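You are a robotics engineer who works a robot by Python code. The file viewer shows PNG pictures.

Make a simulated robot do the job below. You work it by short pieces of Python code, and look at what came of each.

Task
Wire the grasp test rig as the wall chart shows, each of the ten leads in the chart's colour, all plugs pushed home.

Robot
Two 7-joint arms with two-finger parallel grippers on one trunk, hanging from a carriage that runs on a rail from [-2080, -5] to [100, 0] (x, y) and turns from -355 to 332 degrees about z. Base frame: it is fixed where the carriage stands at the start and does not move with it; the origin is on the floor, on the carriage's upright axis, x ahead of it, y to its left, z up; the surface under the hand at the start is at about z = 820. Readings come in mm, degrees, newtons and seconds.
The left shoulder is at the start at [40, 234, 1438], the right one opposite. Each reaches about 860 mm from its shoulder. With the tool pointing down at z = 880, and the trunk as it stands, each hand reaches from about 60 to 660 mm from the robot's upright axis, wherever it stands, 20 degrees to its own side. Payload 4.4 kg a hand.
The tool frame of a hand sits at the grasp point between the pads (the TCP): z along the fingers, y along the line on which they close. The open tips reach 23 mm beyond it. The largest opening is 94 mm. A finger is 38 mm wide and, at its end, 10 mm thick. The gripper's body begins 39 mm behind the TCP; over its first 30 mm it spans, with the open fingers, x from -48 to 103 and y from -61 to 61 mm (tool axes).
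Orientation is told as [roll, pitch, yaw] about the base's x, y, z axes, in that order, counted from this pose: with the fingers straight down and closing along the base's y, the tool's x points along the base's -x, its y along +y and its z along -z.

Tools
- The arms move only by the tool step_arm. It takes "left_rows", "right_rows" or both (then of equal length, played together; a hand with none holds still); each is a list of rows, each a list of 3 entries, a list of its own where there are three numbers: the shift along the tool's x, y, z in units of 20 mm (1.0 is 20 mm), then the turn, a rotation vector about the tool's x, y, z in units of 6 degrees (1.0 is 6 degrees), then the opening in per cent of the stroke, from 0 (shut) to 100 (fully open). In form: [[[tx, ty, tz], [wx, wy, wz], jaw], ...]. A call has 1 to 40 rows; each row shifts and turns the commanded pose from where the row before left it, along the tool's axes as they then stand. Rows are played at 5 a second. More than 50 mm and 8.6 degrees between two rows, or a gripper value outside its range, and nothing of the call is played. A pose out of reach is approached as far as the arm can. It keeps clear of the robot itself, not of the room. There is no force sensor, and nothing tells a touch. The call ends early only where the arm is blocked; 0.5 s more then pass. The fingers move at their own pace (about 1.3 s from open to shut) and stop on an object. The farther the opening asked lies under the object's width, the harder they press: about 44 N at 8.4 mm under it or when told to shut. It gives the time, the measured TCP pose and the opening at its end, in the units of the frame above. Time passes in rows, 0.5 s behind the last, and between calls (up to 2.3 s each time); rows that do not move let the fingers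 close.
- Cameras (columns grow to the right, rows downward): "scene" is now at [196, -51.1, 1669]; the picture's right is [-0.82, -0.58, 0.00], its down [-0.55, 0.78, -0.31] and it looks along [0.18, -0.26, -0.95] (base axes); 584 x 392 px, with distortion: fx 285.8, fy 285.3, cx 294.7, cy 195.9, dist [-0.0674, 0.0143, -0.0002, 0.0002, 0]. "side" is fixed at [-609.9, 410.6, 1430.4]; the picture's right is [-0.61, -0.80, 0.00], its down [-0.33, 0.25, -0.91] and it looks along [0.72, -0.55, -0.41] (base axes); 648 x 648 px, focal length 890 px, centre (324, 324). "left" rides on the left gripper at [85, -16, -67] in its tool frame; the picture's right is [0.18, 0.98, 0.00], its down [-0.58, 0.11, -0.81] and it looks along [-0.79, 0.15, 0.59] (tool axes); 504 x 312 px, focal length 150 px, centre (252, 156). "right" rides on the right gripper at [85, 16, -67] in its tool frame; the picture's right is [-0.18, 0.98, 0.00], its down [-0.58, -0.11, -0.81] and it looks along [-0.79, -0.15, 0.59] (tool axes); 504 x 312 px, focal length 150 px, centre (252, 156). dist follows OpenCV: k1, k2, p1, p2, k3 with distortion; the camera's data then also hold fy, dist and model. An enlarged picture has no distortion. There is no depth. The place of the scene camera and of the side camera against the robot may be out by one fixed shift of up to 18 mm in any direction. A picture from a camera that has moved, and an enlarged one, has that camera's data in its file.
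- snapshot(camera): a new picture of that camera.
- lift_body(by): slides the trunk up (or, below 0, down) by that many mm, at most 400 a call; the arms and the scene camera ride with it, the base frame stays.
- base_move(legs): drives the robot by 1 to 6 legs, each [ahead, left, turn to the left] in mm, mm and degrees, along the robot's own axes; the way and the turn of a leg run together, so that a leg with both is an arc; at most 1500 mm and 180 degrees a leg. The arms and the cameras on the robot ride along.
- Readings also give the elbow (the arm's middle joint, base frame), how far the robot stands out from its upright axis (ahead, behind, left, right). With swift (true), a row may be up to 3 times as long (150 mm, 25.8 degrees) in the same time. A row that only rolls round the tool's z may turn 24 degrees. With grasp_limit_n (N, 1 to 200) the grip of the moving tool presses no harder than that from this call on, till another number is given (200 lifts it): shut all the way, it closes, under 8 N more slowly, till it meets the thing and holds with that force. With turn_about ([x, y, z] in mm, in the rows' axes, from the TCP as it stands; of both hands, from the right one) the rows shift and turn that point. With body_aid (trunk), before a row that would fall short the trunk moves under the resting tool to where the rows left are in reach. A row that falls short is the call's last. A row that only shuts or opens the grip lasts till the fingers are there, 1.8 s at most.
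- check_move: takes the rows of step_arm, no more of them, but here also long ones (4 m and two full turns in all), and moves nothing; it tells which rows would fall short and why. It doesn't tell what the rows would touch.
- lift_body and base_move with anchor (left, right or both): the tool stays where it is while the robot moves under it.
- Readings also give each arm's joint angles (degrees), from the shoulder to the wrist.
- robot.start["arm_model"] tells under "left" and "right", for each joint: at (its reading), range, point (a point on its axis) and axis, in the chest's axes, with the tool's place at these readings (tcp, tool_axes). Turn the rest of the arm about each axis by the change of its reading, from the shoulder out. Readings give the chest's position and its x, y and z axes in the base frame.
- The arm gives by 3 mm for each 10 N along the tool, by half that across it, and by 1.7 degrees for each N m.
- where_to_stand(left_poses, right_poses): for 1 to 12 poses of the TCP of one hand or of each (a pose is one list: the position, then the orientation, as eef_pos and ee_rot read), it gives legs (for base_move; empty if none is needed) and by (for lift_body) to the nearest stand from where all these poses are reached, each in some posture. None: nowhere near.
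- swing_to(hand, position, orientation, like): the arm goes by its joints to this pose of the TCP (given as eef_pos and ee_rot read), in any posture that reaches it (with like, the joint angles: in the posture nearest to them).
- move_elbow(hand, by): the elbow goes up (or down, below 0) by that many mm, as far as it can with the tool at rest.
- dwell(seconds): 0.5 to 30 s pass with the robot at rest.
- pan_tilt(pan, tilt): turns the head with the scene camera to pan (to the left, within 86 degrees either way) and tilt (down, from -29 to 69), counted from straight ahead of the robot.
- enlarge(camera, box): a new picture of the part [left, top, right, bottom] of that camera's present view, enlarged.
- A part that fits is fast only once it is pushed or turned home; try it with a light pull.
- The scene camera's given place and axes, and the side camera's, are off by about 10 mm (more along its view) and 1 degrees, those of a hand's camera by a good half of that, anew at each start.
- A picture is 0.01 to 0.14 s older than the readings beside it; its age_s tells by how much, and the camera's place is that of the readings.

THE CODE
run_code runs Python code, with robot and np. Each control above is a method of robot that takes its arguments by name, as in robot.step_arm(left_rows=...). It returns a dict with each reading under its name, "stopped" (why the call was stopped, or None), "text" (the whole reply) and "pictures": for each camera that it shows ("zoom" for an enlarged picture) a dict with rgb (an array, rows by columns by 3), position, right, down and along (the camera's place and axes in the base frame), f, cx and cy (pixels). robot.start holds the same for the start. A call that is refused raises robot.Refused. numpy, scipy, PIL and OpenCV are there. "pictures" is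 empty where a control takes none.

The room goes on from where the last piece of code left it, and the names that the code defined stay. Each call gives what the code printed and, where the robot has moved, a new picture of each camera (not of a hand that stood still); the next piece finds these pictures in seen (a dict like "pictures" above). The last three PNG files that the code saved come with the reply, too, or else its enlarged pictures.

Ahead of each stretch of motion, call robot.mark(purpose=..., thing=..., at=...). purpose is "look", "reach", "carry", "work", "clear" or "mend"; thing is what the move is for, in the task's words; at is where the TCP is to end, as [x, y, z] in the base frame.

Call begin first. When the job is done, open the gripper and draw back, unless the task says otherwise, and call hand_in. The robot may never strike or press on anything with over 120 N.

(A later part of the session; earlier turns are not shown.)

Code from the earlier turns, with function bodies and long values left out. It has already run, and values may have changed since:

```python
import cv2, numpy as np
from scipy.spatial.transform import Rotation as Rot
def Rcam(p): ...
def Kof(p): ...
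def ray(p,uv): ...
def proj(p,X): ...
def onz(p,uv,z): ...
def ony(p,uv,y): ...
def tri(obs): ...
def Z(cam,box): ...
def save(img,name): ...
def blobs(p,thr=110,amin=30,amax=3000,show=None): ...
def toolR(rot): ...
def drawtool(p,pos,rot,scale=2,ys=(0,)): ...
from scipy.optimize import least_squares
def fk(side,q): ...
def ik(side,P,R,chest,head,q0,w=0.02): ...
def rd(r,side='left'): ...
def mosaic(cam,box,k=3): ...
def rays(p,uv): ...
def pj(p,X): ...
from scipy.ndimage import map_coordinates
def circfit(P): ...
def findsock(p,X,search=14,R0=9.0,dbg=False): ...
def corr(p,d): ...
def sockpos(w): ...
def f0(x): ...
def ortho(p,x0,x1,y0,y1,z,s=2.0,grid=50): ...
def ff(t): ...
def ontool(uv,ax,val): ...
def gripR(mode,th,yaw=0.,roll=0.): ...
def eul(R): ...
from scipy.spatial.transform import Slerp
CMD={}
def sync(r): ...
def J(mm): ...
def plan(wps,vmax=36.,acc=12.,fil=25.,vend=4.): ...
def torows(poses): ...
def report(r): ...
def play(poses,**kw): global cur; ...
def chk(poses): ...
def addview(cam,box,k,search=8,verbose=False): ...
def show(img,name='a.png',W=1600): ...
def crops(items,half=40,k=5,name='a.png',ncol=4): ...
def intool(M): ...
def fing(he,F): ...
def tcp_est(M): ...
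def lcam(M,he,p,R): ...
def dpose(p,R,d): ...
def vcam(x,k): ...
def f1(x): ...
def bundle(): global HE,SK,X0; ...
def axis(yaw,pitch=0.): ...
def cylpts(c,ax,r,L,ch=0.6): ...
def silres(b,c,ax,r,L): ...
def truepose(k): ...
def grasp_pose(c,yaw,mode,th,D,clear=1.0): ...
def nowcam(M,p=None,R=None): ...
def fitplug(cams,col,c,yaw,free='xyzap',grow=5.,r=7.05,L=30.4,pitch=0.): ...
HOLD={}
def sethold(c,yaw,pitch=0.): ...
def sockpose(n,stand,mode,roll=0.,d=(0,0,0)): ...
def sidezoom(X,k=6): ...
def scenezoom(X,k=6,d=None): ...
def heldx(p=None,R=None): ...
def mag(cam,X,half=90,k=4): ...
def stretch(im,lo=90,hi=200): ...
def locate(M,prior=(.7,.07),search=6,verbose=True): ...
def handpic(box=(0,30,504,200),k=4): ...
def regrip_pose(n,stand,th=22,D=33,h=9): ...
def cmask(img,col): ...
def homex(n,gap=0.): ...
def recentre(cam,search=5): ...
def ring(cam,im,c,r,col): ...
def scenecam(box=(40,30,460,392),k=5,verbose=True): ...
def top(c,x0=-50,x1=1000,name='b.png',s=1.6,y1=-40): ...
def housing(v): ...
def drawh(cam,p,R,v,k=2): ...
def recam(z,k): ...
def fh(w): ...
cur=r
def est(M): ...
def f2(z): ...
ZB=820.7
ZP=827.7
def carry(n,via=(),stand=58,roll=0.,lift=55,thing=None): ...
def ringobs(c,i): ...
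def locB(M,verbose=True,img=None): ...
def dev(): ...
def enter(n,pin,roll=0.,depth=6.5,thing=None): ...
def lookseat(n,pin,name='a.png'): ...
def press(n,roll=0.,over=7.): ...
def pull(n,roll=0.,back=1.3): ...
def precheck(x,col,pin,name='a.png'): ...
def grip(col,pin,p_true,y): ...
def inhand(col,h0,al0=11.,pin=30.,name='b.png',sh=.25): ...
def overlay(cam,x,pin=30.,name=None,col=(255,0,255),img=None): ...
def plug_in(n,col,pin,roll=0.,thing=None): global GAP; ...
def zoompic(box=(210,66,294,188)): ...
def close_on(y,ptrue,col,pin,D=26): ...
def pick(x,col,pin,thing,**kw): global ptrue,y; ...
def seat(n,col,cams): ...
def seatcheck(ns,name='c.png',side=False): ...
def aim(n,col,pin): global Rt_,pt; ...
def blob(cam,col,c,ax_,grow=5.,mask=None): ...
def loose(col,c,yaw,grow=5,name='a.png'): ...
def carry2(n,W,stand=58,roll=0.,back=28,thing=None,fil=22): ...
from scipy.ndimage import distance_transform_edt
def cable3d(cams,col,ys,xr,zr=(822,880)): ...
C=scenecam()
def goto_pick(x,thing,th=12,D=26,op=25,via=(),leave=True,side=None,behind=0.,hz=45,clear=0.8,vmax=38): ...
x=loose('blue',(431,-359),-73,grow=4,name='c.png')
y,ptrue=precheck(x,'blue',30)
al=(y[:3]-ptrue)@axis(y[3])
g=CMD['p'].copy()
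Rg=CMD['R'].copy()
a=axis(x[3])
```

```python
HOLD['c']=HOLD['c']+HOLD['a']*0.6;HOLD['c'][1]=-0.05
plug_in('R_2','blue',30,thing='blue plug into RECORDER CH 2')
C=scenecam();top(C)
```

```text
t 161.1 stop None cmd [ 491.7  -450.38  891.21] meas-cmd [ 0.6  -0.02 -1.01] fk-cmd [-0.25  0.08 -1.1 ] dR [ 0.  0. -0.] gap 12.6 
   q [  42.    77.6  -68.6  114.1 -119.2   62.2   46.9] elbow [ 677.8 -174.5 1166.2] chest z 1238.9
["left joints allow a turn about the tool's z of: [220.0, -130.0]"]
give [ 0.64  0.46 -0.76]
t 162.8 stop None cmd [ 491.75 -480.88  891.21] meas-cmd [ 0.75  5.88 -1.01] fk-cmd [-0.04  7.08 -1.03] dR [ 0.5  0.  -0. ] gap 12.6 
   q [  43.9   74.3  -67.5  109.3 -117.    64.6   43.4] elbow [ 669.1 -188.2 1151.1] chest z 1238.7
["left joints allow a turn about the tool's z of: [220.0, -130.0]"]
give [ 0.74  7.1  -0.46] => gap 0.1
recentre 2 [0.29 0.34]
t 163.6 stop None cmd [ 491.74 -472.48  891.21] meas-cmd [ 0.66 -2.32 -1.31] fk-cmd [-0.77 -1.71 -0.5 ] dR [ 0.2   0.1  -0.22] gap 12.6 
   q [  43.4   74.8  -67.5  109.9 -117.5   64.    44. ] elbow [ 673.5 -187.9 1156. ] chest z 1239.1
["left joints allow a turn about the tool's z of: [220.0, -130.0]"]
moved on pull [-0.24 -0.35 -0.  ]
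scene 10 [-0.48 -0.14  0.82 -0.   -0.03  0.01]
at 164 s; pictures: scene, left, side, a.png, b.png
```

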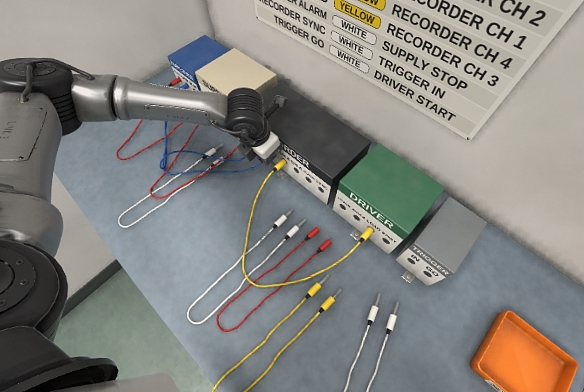

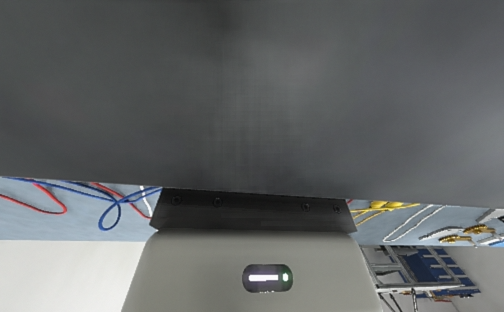

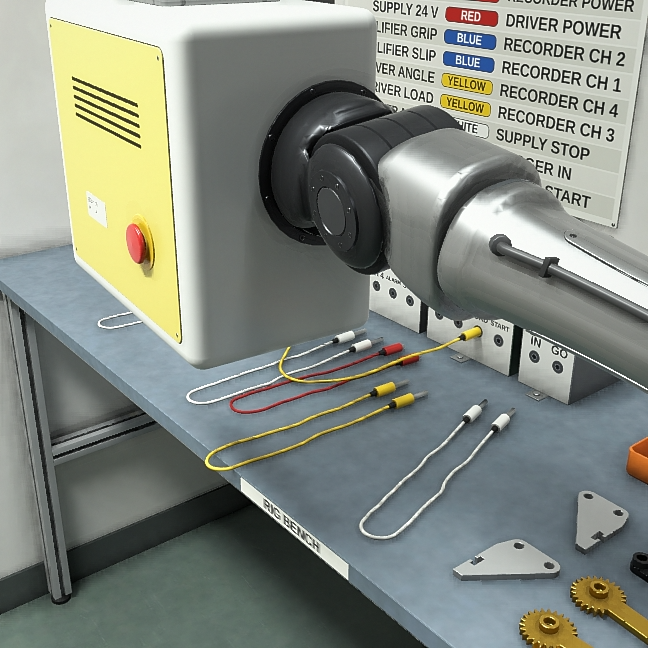

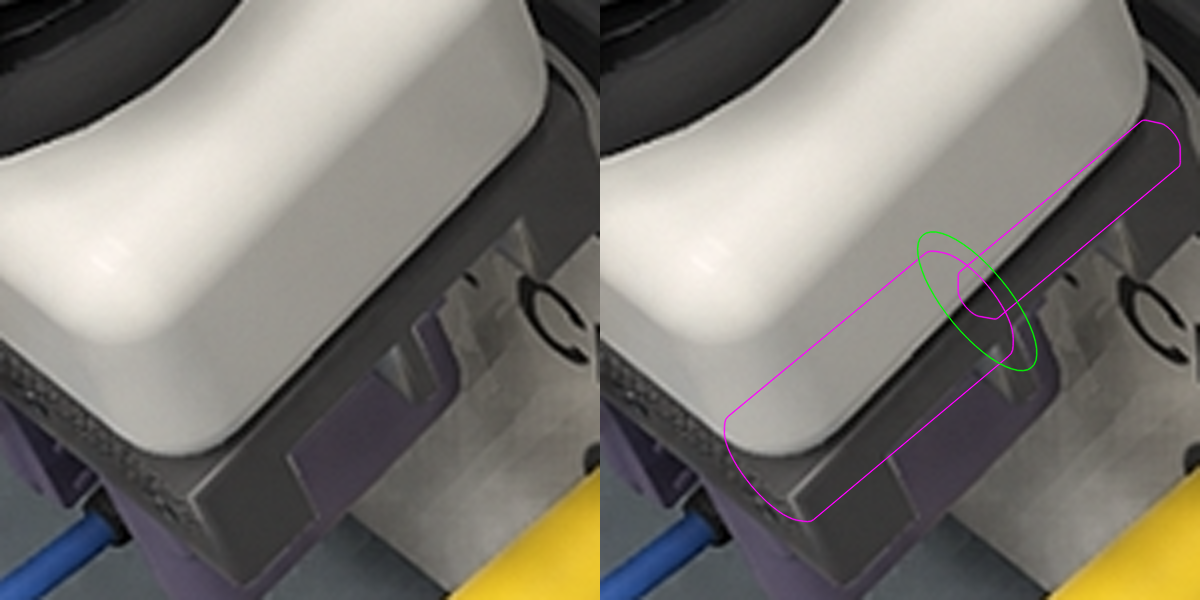

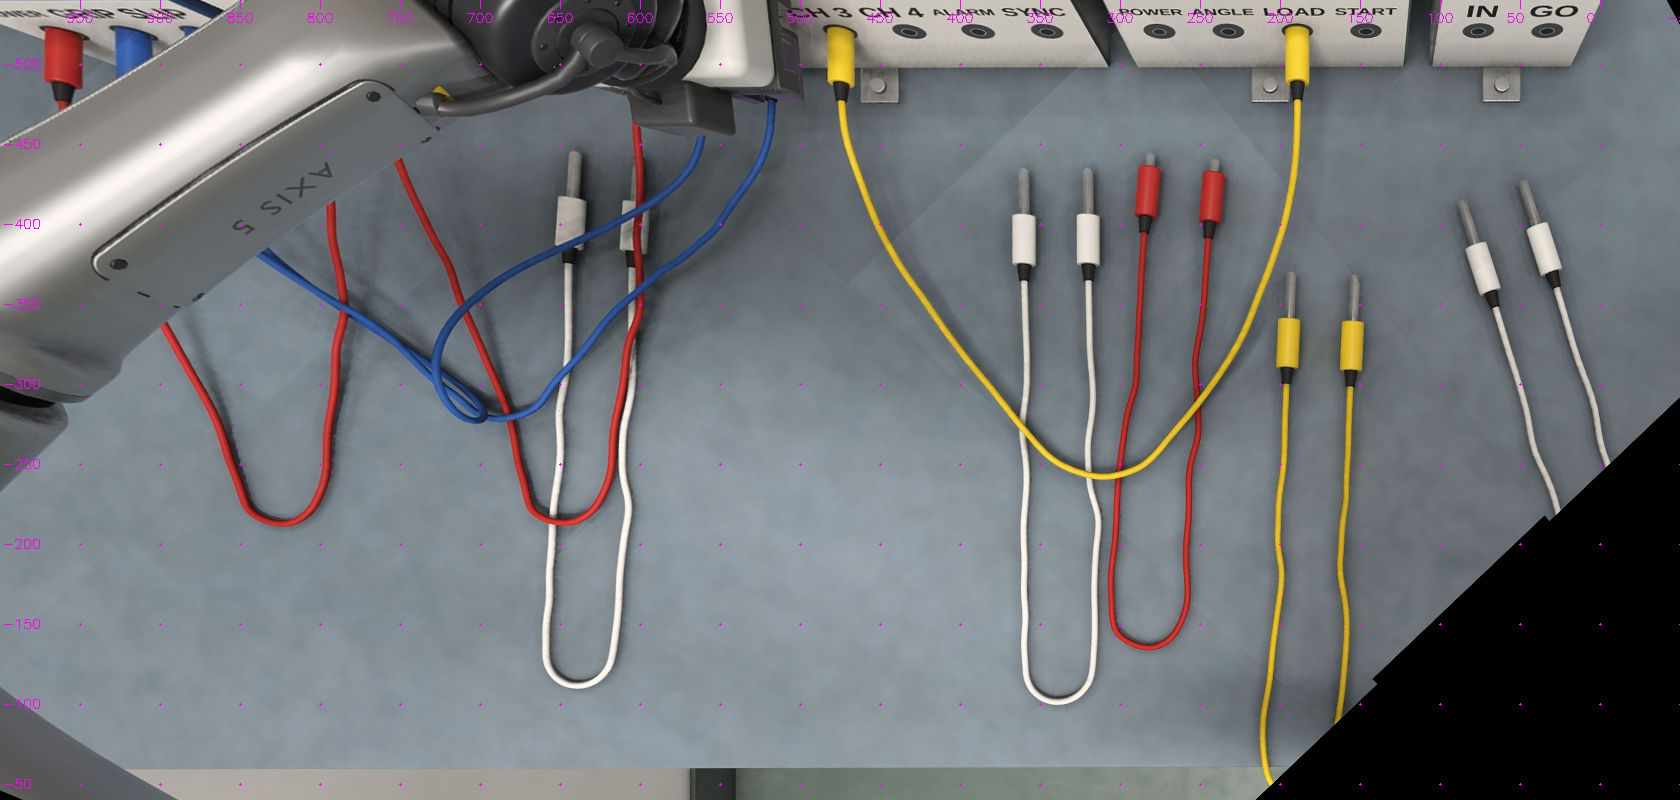

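```python
xA=loose('white',(643,-400),-2,grow=3,name=None)
p0,R0=CMD['p'].copy(),CMD['R'].copy();up=-R0[:,2];CMD['jaw']=J(22)
hv=np.array([622,-397,925.]);Rg=gripR('B',12,-2)
robot.mark(purpose='reach',thing='white lead, first plug',at=hv.tolist())
play([(p0,R0,J(22))]+plan([(p0+up*30+[0,8,0],R0,J(22),14),(p0+up*44+[20,55,0],R0,J(23),28),(hv,Rg,J(23))],fil=22,vend=3))
Mh=handpic((100,20,420,190),4);ph=CMD['p']+dev();ch=nowcam(Mh,ph);show(Mh['rgb'])
MERGE=True
for c in ((643,-400),(604,-398)): print(fitplug([ch],'white',np.r_[c,ZP],-2,'xya',r=6.95,L=30.2))
MERGE=False
print('red');cable3d([C,ch],'red',range(-440,-339,20),(560,610))
```

```text
white [ 642.53 -404.63  827.7    -3.5     0.  ] [2.97]
t 166.7 stop None cmd [ 622. -397.  925.] meas-cmd [ 2.1 -0.8 -0.8] fk-cmd [ 1.21 -1.02 -0.36] dR [0.   0.1  0.08] gap 22.2 
   q [  37.2   96.3  -69.   110.4 -102.3   47.5   23.6] elbow [ 701.1  -94.  1256.5] chest z 1239.2
["left joints allow a turn about the tool's z of: [190.0, -140.0]"]
(array([ 642.66, -400.2 ,  827.7 ,   -3.51,    0.  ]), [0.33])
(array([ 602.58, -397.54,  827.7 ,   -4.15,    0.  ]), [0.34])
red
  y -440 x 573.0 height 45.8 -3.9
  y -420 x 575.0 height 40.3 -4.6
  y -400 x 579.5 height 31.8 -0.2
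  y -380 x 585.5 height 28.3 6.5
  y -360 x 590.5 height 20.8 15.3
  y -340 x 596.0 height 13.3 0.0
at 167 s; pictures: scene, left, side, a.png
```

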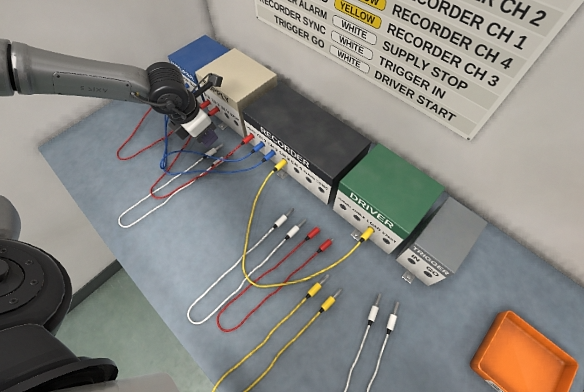

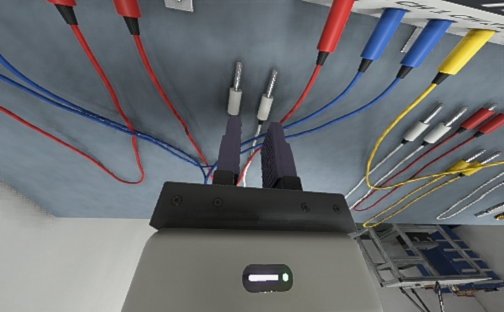

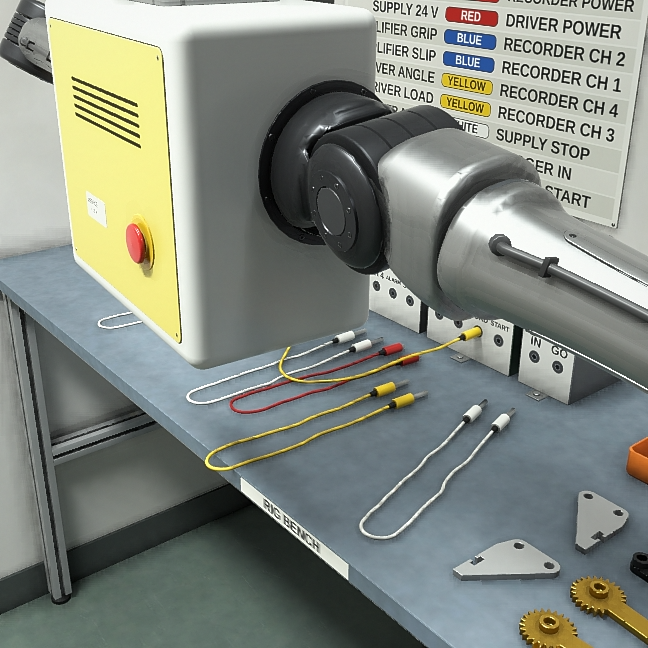

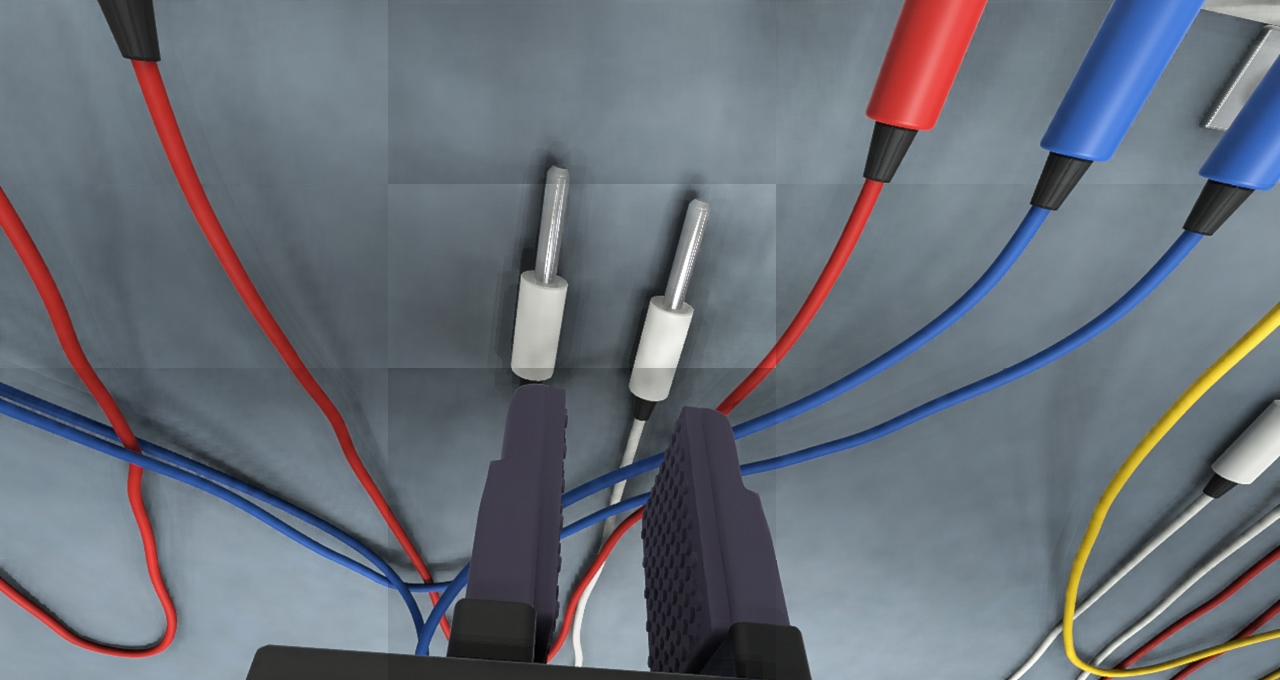

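```python
C2=scenecam((120,90,330,230),6);top(C2,480,760,s=3,y1=-250)
def curve3d(camA,ptsA,camB,col,zr=(824,900)):
    m=cmask(camB['rgb'],col);D_=distance_transform_edt(~m)-distance_transform_edt(m)
    for uv in ptsA:
        d=rays(camA,[uv])[0];zs_=np.arange(*zr,.25);X=camA['position']+d*((zs_-camA['position'][2])/d[2])[:,None];u=pj(camB,X)-.5;v=map_coordinates(D_,[u[:,1],u[:,0]],order=1,cval=99)
        i=[k for k in range(1,len(v)-1) if v[k]<-2 and v[k]<=v[k-1] and v[k]<v[k+1]];print(uv,[(X[k]-[0,0,ZB]).round().tolist() for k in i])
curve3d(ch,[(1000,268),(940,325),(860,377),(780,415),(740,431),(650,464),(610,479),(570,497),(455,582)],C2,'blue')
```

```text
scene 10 [-0.65 -0.32  0.77 -0.02 -0.01  0.01]
(1000, 268) [[514.0, -439.0, 21.0], [534.0, -445.0, 48.0]]
(940, 325) [[523.0, -422.0, 21.0], [539.0, -429.0, 45.0]]
(860, 377) [[539.0, -402.0, 19.0], [553.0, -412.0, 43.0]]
(780, 415) [[559.0, -384.0, 15.0], [572.0, -398.0, 44.0]]
(740, 431) [[570.0, -375.0, 14.0], [582.0, -392.0, 45.0]]
(650, 464) [[598.0, -356.0, 11.0], [606.0, -379.0, 46.0]]
(610, 479) [[612.0, -346.0, 9.0], [618.0, -373.0, 48.0]]
(570, 497) [[626.0, -334.0, 6.0], [629.0, -367.0, 50.0]]
(455, 582) [[671.0, -282.0, 6.0], [662.0, -337.0, 59.0]]
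at 167 s; pictures: b.png
```

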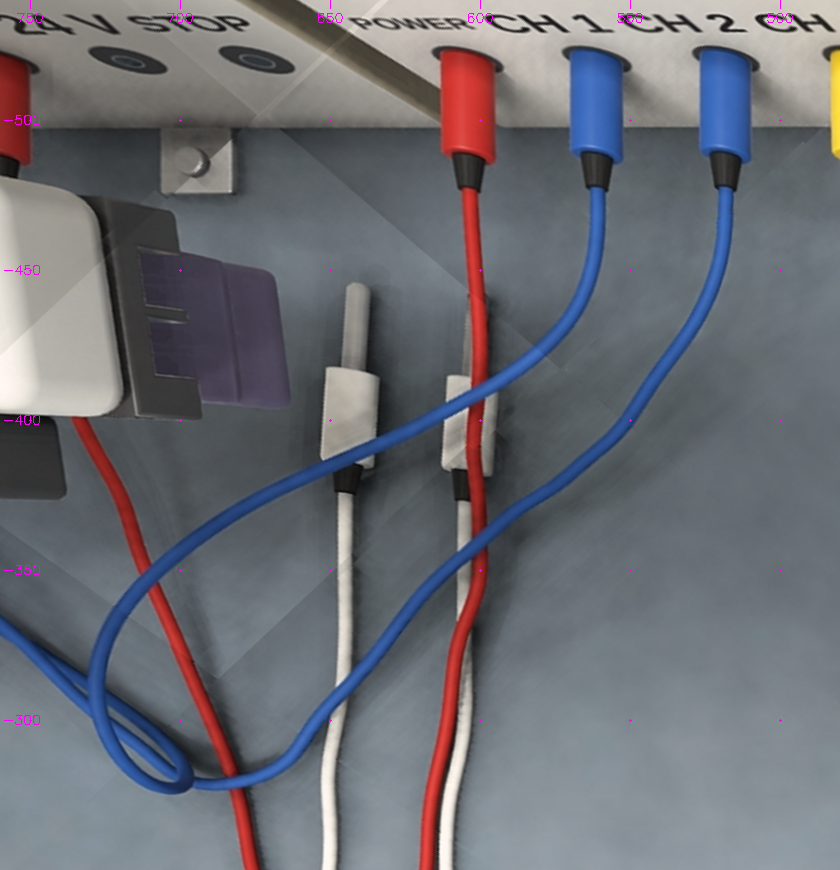

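```python
def slide_pick(x,off,hs,col,pin,thing,op=23,th=12,D=26,clear=0.8,pre=()):
    global y,ptrue,MERGE
    g,Rg=grasp_pose(x[:3],x[3],'B',th,D,clear);o=np.r_[off,0.]
    W=list(pre)+[(g+o+[0,0,60],Rg,J(op),20),(g+o+[0,0,hs],Rg,J(op),12),(g+[0,0,hs],Rg,J(op),8),(g,Rg,J(op),8)]
    robot.mark(purpose='reach',thing=thing,at=g.round().tolist());play(plan(W,fil=10,vend=3))
    MERGE=True;y,ptrue=precheck(x,col,pin);MERGE=False
CMD['p']=CMD['p']+dev()
x=np.array([602.6,-397.5,ZP,-4.0,0])
slide_pick(x,(34,-7),16,'white',30,'white lead, first plug')
```

```text
t 169.5 stop None cmd [ 603.37 -386.53  847.95] meas-cmd [-2.67 -0.27  0.15] fk-cmd [-1.06 -0.08  0.73] dR [0.01 0.2  0.26] gap 22.2 
   q [  32.    89.7  -73.1  107.7 -112.7   40.6   30. ] elbow [ 696.8 -118.8 1215.5] chest z 1239.2
["left joints allow a turn about the tool's z of: [200.0, -140.0]"]
plug seen at [ 600.31 -394.17  827.7    -1.61    0.  ] [8.85] tool frame [ 3.37  1.13 22.22] TCP z over plug 21.03
at 169 s; pictures: scene, left, side, a.png
```

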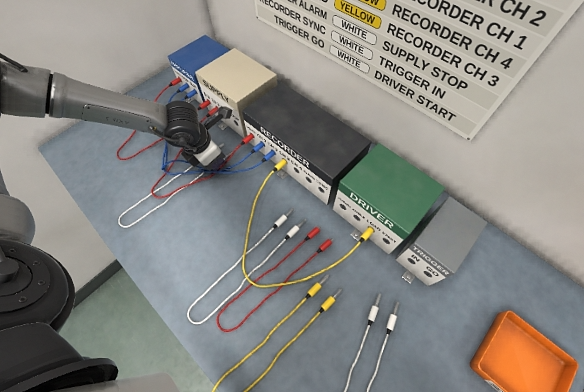

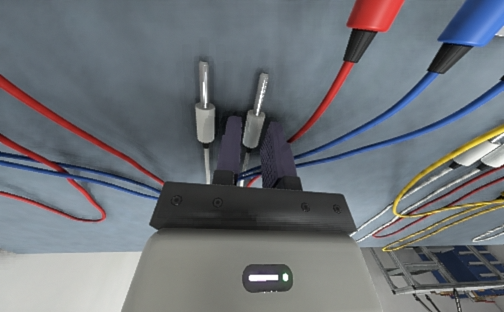

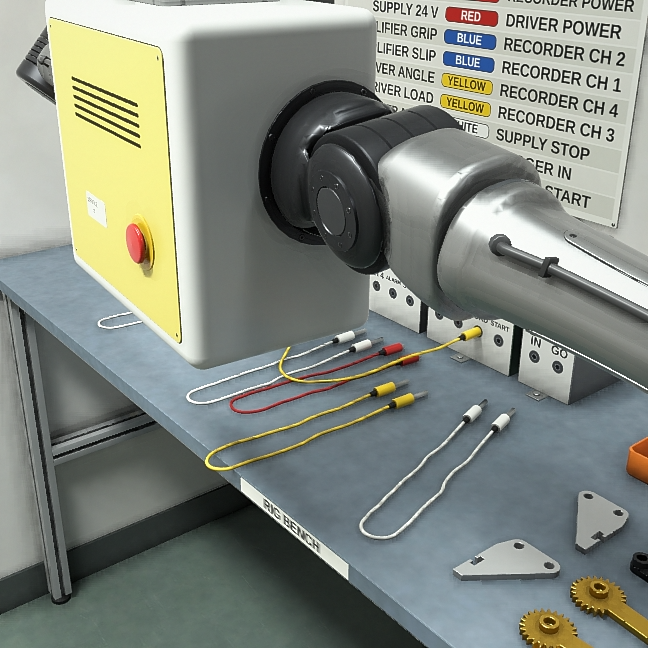

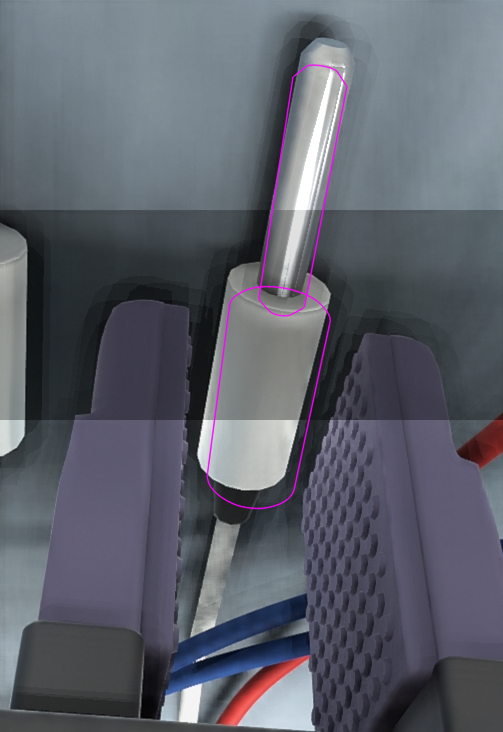

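```python
_blob=blob
def edgeblob(cam,c,a,grow):
    "outline of a white plug by bright-to-dark edges near the expected outline"
    g=cv2.GaussianBlur(cam['rgb'].astype(np.float32),(3,3),0);g=np.log(g[...,0]+12)+ .5*np.log((g[...,0]+12)/(g[...,2]+12))
    px=cam['f']/((np.array(c)-cam['position'])@cam['along']);Hh=cv2.convexHull(pj(cam,cylpts(np.array(c,float),a,6.95,30.2)).astype(np.float32))[:,0]
    Hc=np.vstack([Hh,Hh[:1]]);s_=np.r_[0,np.cumsum(np.linalg.norm(np.diff(Hc,axis=0),axis=1))];t=np.linspace(0,s_[-1],120,endpoint=False)
    f=lambda t:np.c_[np.interp(t%s_[-1],s_,Hc[:,0]),np.interp(t%s_[-1],s_,Hc[:,1])]
    P=f(t);T=f(t+px)-f(t-px);N=np.c_[T[:,1],-T[:,0]];N/=np.linalg.norm(N,axis=1)[:,None];N*=np.sign(((P-P.mean(0))*N).sum(1))[:,None]
    R_=np.arange(-grow*px,grow*px,.5);Q=P[:,None]+N[:,None]*R_[None,:,None];V=map_coordinates(g,[Q[...,1]-.5,Q[...,0]-.5],order=1,mode='nearest')
    G=V[:,:-3]-V[:,3:];j=G.argmax(1);st=G.max(1);return dict(cam=cam,px=px,E=P+N*(R_[j]+.75)[:,None],N=N,w=st>0.12)
def edgeres(b,c,a): return (((pj(b['cam'],cylpts(c,a,6.95,30.2))@b['N'].T).max(0)-(b['E']*b['N']).sum(1))/b['px'])
def whitefit(cam,cen,axf,v0,prior,use=None):
    v=np.array(v0,float)
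    for grow,fs in ((3.5,.8),(2,.3),(1,.15)):
        b=edgeblob(cam,cen(v),axf(v),grow);w=b['w']&(use(b['N']) if use else True)
        s=least_squares(lambda v:np.r_[edgeres(b,cen(v),axf(v))[w],prior(v)],v,loss='cauchy',f_scale=fs);v=s.x
    e=np.abs(edgeres(b,cen(v),axf(v))[w]);return v,[round(float(np.percentile(e,75)),2),int(w.sum())]
_fitplug=fitplug
def fitplug(cams,col,c,yaw,free='xyzap',grow=5.,r=6.95,L=30.2,pitch=0.):
    if col!='white': return _fitplug(cams,col,c,yaw,free,grow,r,L,pitch)
    v,e=whitefit(cams[0],lambda v:np.r_[v[:2],c[2]],lambda v:axis(v[2]),np.r_[c[:2],yaw],lambda v:[]);return np.r_[v[:2],c[2],v[2],0],e
def zoompic(box=(210,66,294,188)):
    M=mosaic('left',list(box),6);M['tcp']=rd(cur)
    t=Z('left',[210,103,294,155]);dx,dy=int(round(M['cx']-t['cx'])),int(round(M['cy']-t['cy']));h,w=t['rgb'].shape[:2];w=min(w,M['rgb'].shape[1]-max(dx,0))
    if abs(M['cy']-t['cy']-dy)<.05 and dx==0: M['rgb'][dy:dy+h,:w]=t['rgb'][:,:w]
    else:
        A=np.array([[1,0,M['cx']-t['cx']],[0,1,M['cy']-t['cy']]],float);sz=M['rgb'].shape[1::-1];m=cv2.warpAffine(np.ones(t['rgb'].shape[:2],np.uint8),A,sz,flags=cv2.INTER_NEAREST)>0
        M['rgb'][m]=cv2.warpAffine(t['rgb'],A,sz,borderMode=cv2.BORDER_REPLICATE)[m]
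    return M
_inhand=inhand
def inhand(col,h0,al0=11.,pin=30.,name='b.png',sh=.25):
    if col!='white': return _inhand(col,h0,al0,pin,name,sh)
    Zb=zoompic();c=nowcam(Zb);R=CMD['R'];a=R@HOLD['a'];dn=np.cross(R[:,1],a);dn*=np.sign(dn@R[:,2])
    cen=lambda v:CMD['p']+a*v[0]+dn*v[1]+R[:,1]*v[2]
    def use(N): an=np.degrees(np.arctan2(N[:,1],N[:,0]));return (an>-150)&(an<100)
    v,e=whitefit(c,cen,lambda v:a,[al0,h0,-.1],lambda v:[(v[1]-h0)*1.2]*6+[(v[2]+.1)*.3]*3,use)
    HOLD['c']=R.T@(cen(v)-CMD['p']);HOLD['v']=v;print('in hand: ahead, below, side',v,'(expected below',round(h0,2),') fit',e)
    if name: show(np.hstack([Zb['rgb'],overlay(c,heldx(),pin)]),name)
    return v
y,ptrue=precheck(x,'white',30)
al=(y[:3]-ptrue)@axis(y[3]);assert 9<al<14 and abs(y[3]-x[3])<3
close_on(y,ptrue,'white',30)
```

```text
plug seen at [ 601.54 -397.66  827.7    -4.25    0.  ] [0.11, 111] tool frame [ 6.7  -0.34 22.92] TCP z over plug 21.03
t 170.4 stop None cmd [ 603.37 -386.53  846.42] meas-cmd [-1.57  0.73 -0.12] fk-cmd [-1.17 -0.01  0.33] dR [ 0.01  0.1  -0.32] gap 12.0 
   q [  31.9   89.5  -73.2  107.5 -112.8   40.4   29.5] elbow [ 696.  -120.4 1214.9] chest z 1239.2
["left joints allow a turn about the tool's z of: [200.0, -140.0]"]
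in hand: ahead, below, side [11.51 19.12 -0.03] (expected below 19.14 ) fit [0.11, 62]
at 170 s; pictures: scene, left, side, a.png, b.png
```

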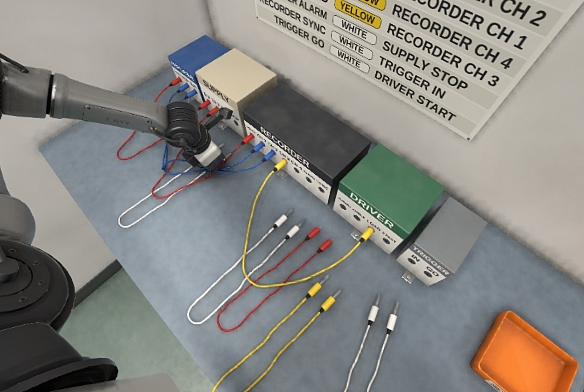

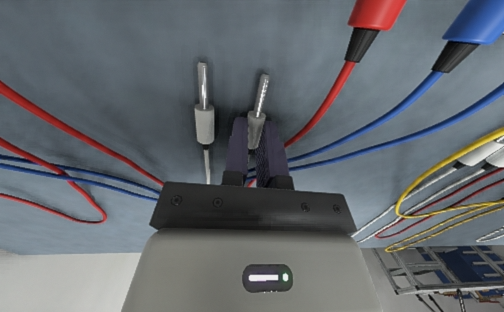

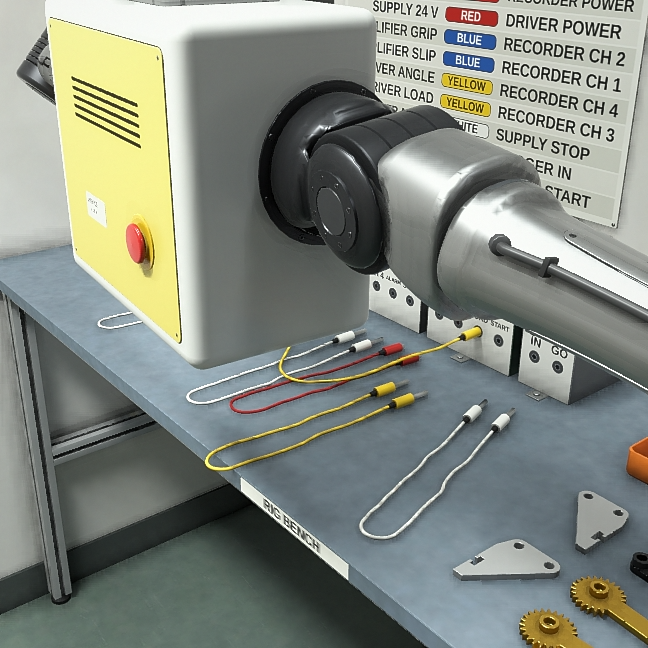

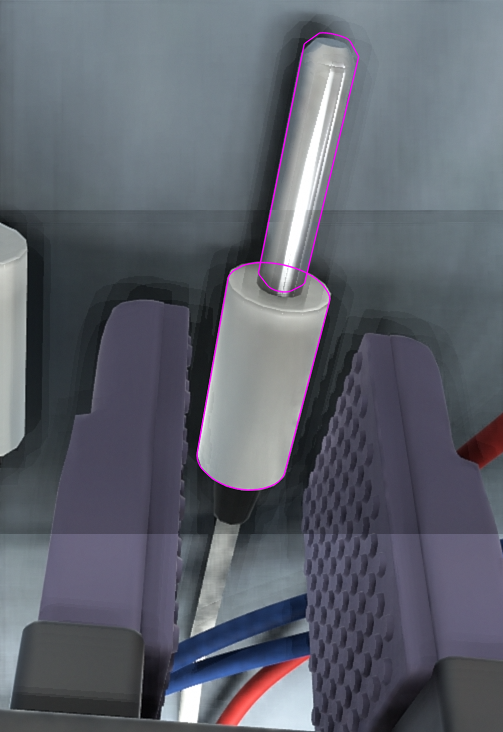

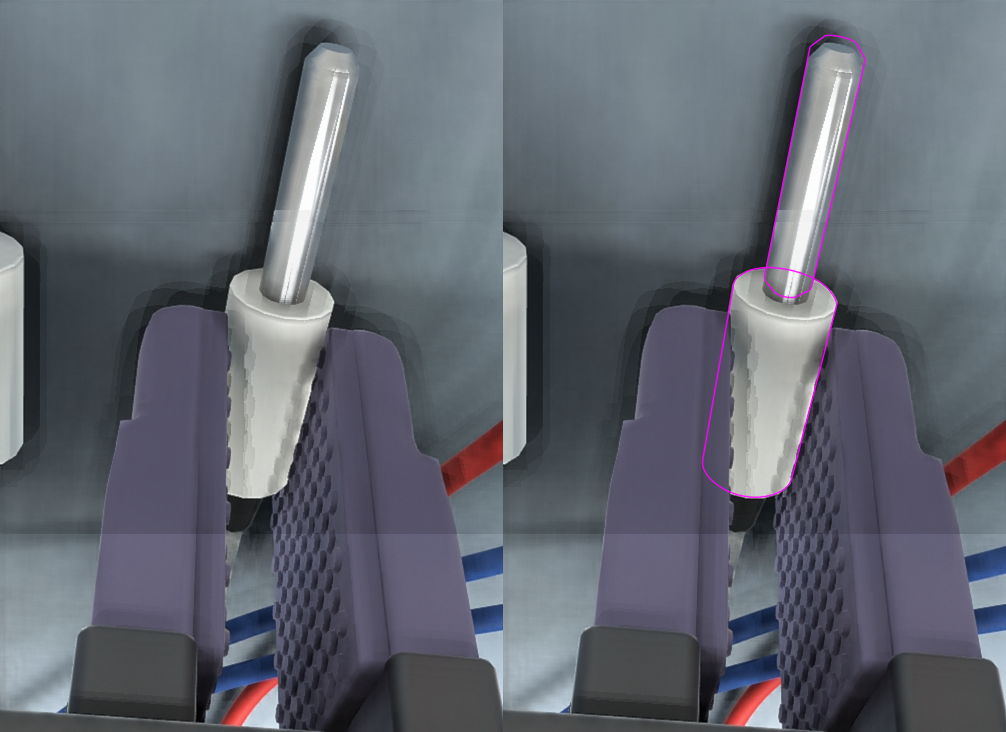

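```python
g=CMD['p'].copy();Rg=CMD['R'].copy();CMD['p']=g+[-.8,0,.2]
carry2('R_ALARM',[(g+[2,-5,48],Rg,12),((600,-415,965),Rg,20),((540,-400,1040),None,28),((410,-355,1000),None),((374,-368,915),None)],fil=35,thing='white lead, first plug, to RECORDER ALARM')
aim('R_ALARM','white',30)
```

```text
t 175.6 stop None cmd [ 371.53 -414.66  889.83] meas-cmd [-1.63  2.56 -0.03] fk-cmd [-1.57  1.59 -0.46] dR [ 0.2 -0.  -0.3] gap 12.0 
   q [  40.4   66.3  -68.4  126.4 -130.4   76.3   65.6] elbow [ 648.  -216.  1110.9] chest z 1239.0
["left joints allow a turn about the tool's z of: [250.0, -160.0]"]
locB ['R_ALARM', 'R_SYNC', 'D_PWR'] [] true-cmd [-0.36  1.66  0.28] [ 0.24  0.05 -0.35] true-read [ 0.9  -0.9   0.13] +- [0.08 0.04 0.18] res [-0.6 -0.4  1.   0.2 -0.4  0.2]
in hand: ahead, below, side [11.53 19.11 -0.11] (expected below 19.12 ) fit [0.2, 60]
recentre 3 [ 0.02 -0.08]
at 176 s; pictures: scene, left, side, a.png, c.png
```

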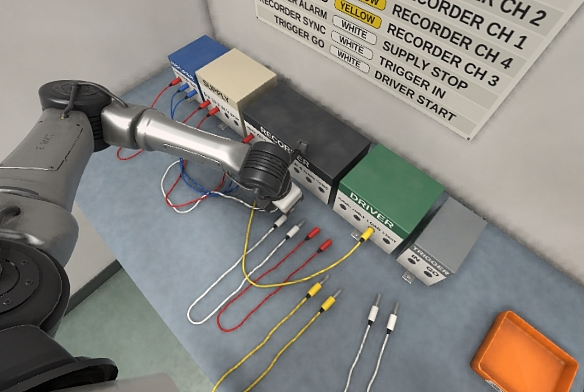

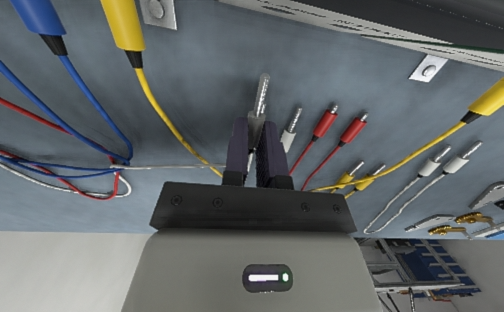

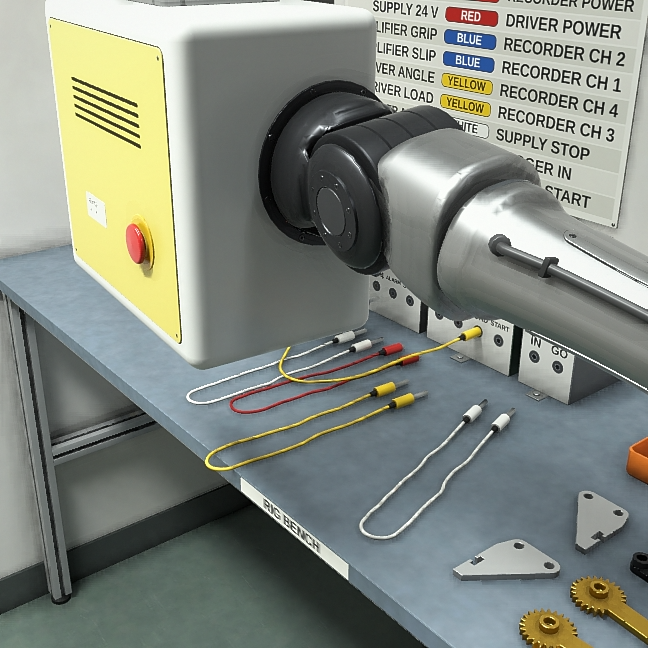

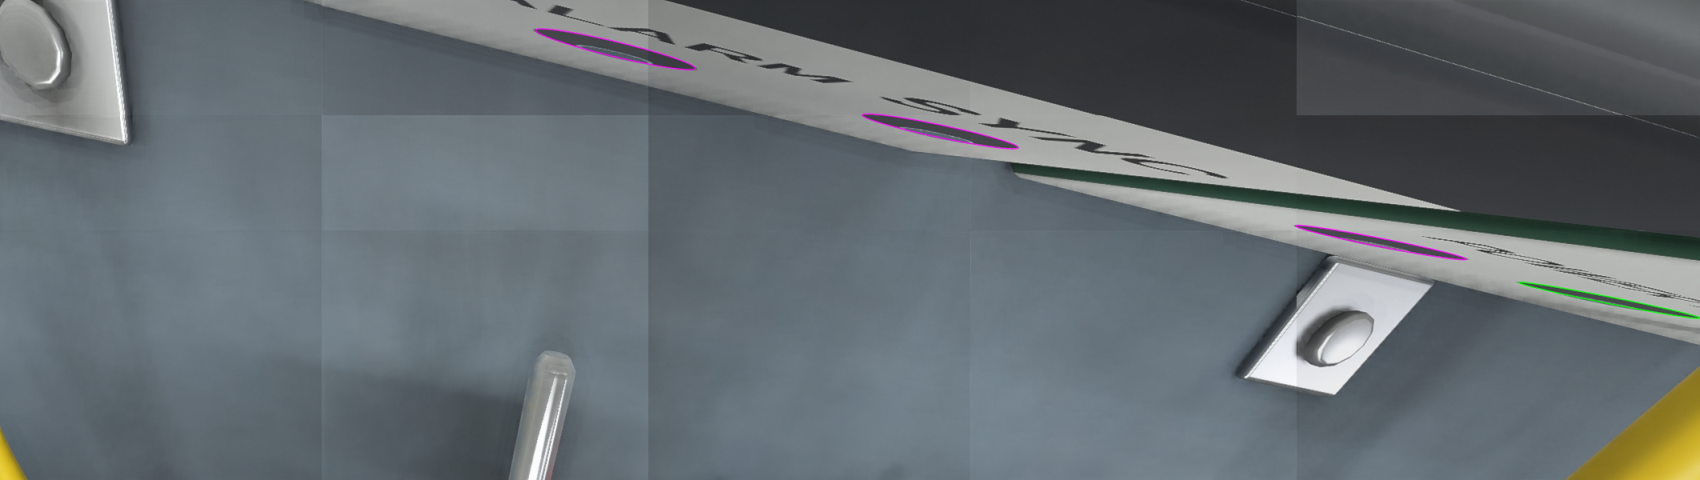

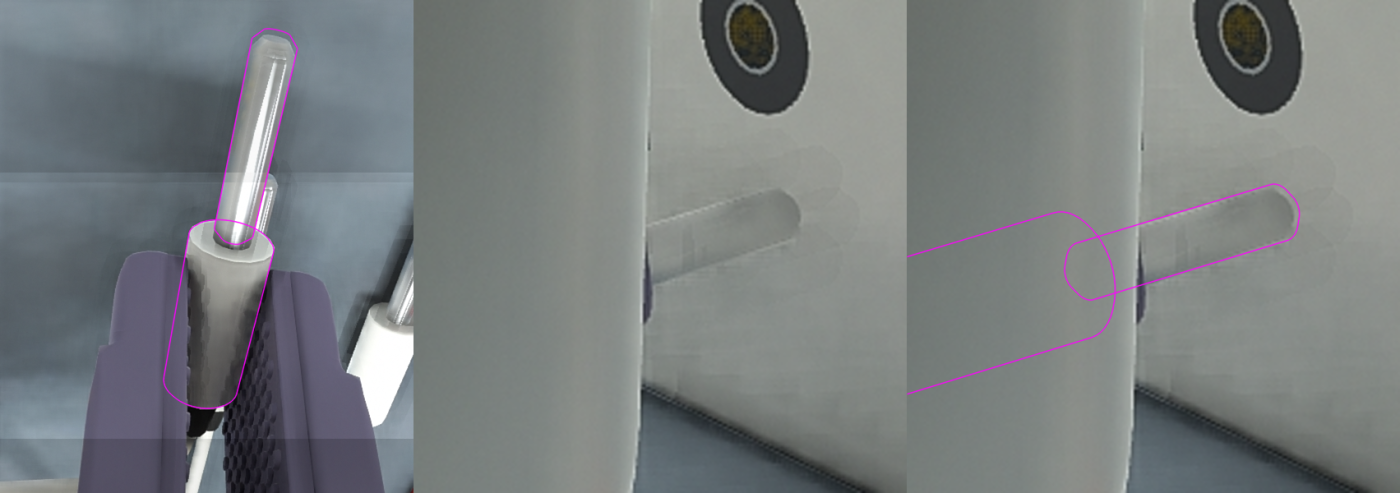

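```python
C2=scenecam((110,90,330,240),6);top(C2,330,850,s=2.6,y1=-120)
Mh=handpic((0,90,230,230),5);show(Mh['rgb'])
```

```text
scene 8 [-0.68 -0.28  0.65 -0.02 -0.02  0.02]
at 176 s; pictures: b.png, a.png
```

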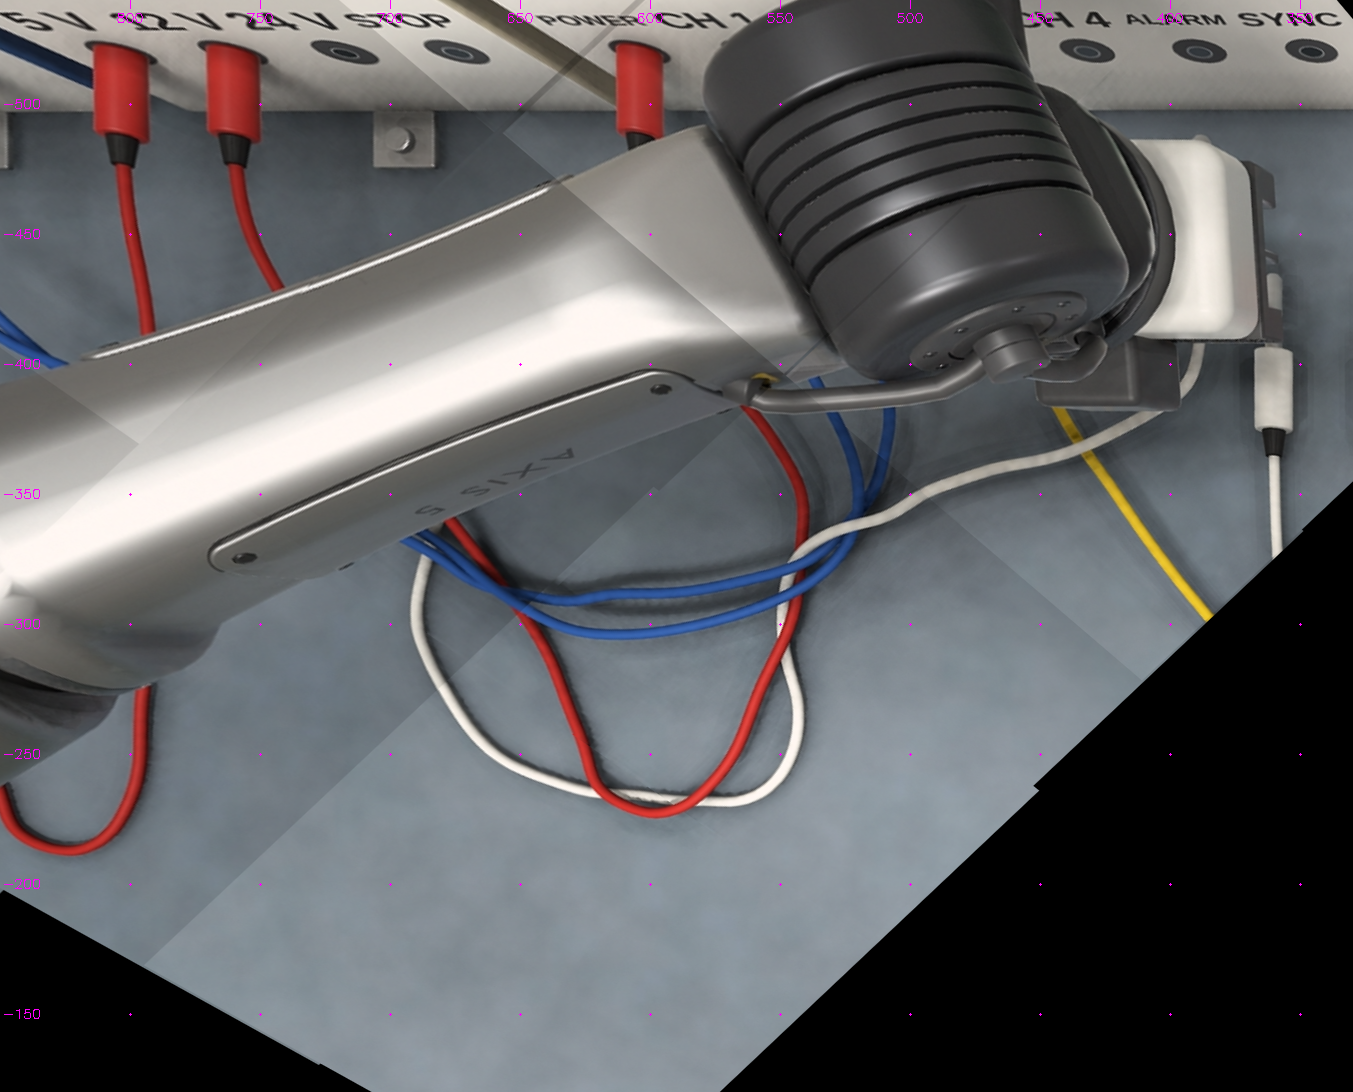

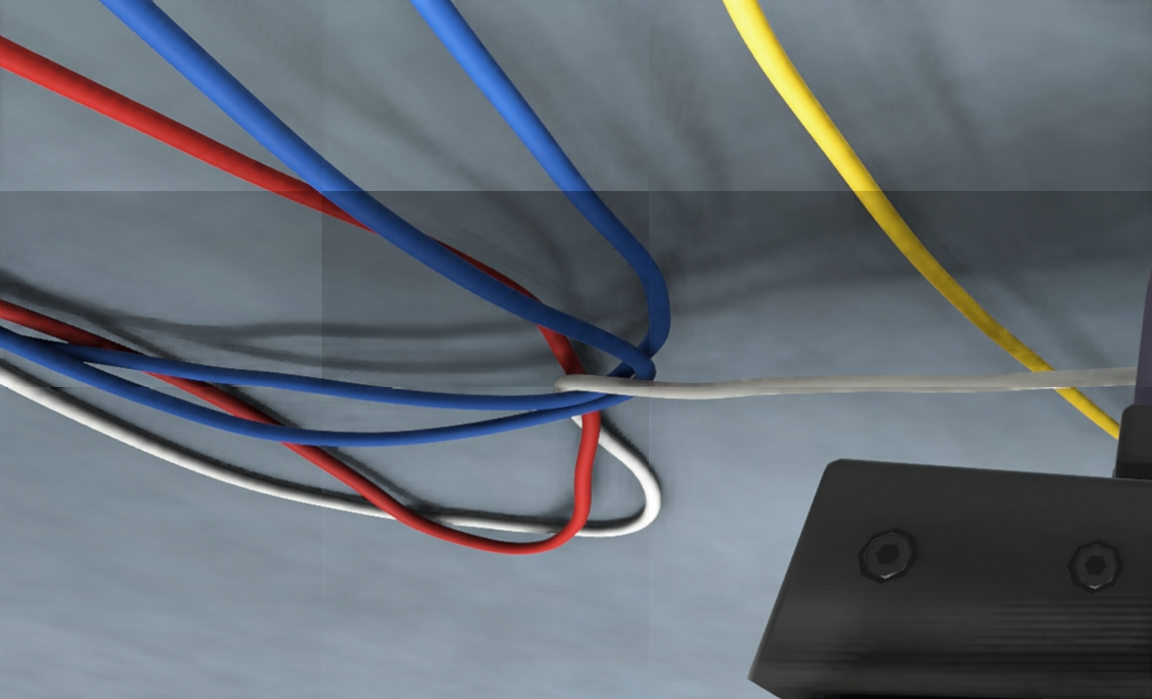

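```python
HOLD['c']=HOLD['c']+CMD['R'].T@np.array([0,0.3,0])
plug_in('R_ALARM','white',30,thing='white plug into RECORDER ALARM')
C=scenecam();top(C)
```

```text
t 177.5 stop None cmd [ 371.52 -449.44  889.81] meas-cmd [-1.82 -1.46 -0.81] fk-cmd [-1.02 -2.32 -0.35] dR [-0.1  -0.29  0.26] gap 12.1 
   q [  42.8   63.   -67.2  120.  -128.4   77.    61.8] elbow [ 634.2 -229.4 1103.2] chest z 1239.0
["left joints allow a turn about the tool's z of: [240.0, -160.0]"]
give [-0.82 -1.27 -0.48]
t 179.2 stop None cmd [ 371.58 -479.94  889.81] meas-cmd [ 0.02  6.44 -0.91] fk-cmd [-0.5   6.02 -1.08] dR [ 0.5  -0.29 -0.04] gap 12.1 
   q [  44.6   60.6  -66.5  115.3 -126.3   77.7   58.5] elbow [ 623.2 -244.5 1099.5] chest z 1238.5
["left joints allow a turn about the tool's z of: [240.0, -160.0]"]
give [ 0.13  6.19 -0.58] => gap -0.81
recentre 1 [-0.07  0.01]
t 179.9 stop None cmd [ 371.56 -472.45  889.81] meas-cmd [ 0.04 -0.85 -1.11] fk-cmd [-0.32 -0.07 -0.48] dR [ 0.2  -0.39  0.08] gap 12.1 
   q [  44.2   60.9  -66.5  115.8 -126.9   77.4   59. ] elbow [ 624.4 -243.2 1100.3] chest z 1239.2
["left joints allow a turn about the tool's z of: [240.0, -160.0]"]
moved on pull [-0.28  1.01  0.2 ]
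scene 11 [-0.51 -0.12  0.81 -0.01 -0.03  0.02]
at 180 s; pictures: scene, left, side, a.png, b.png
```

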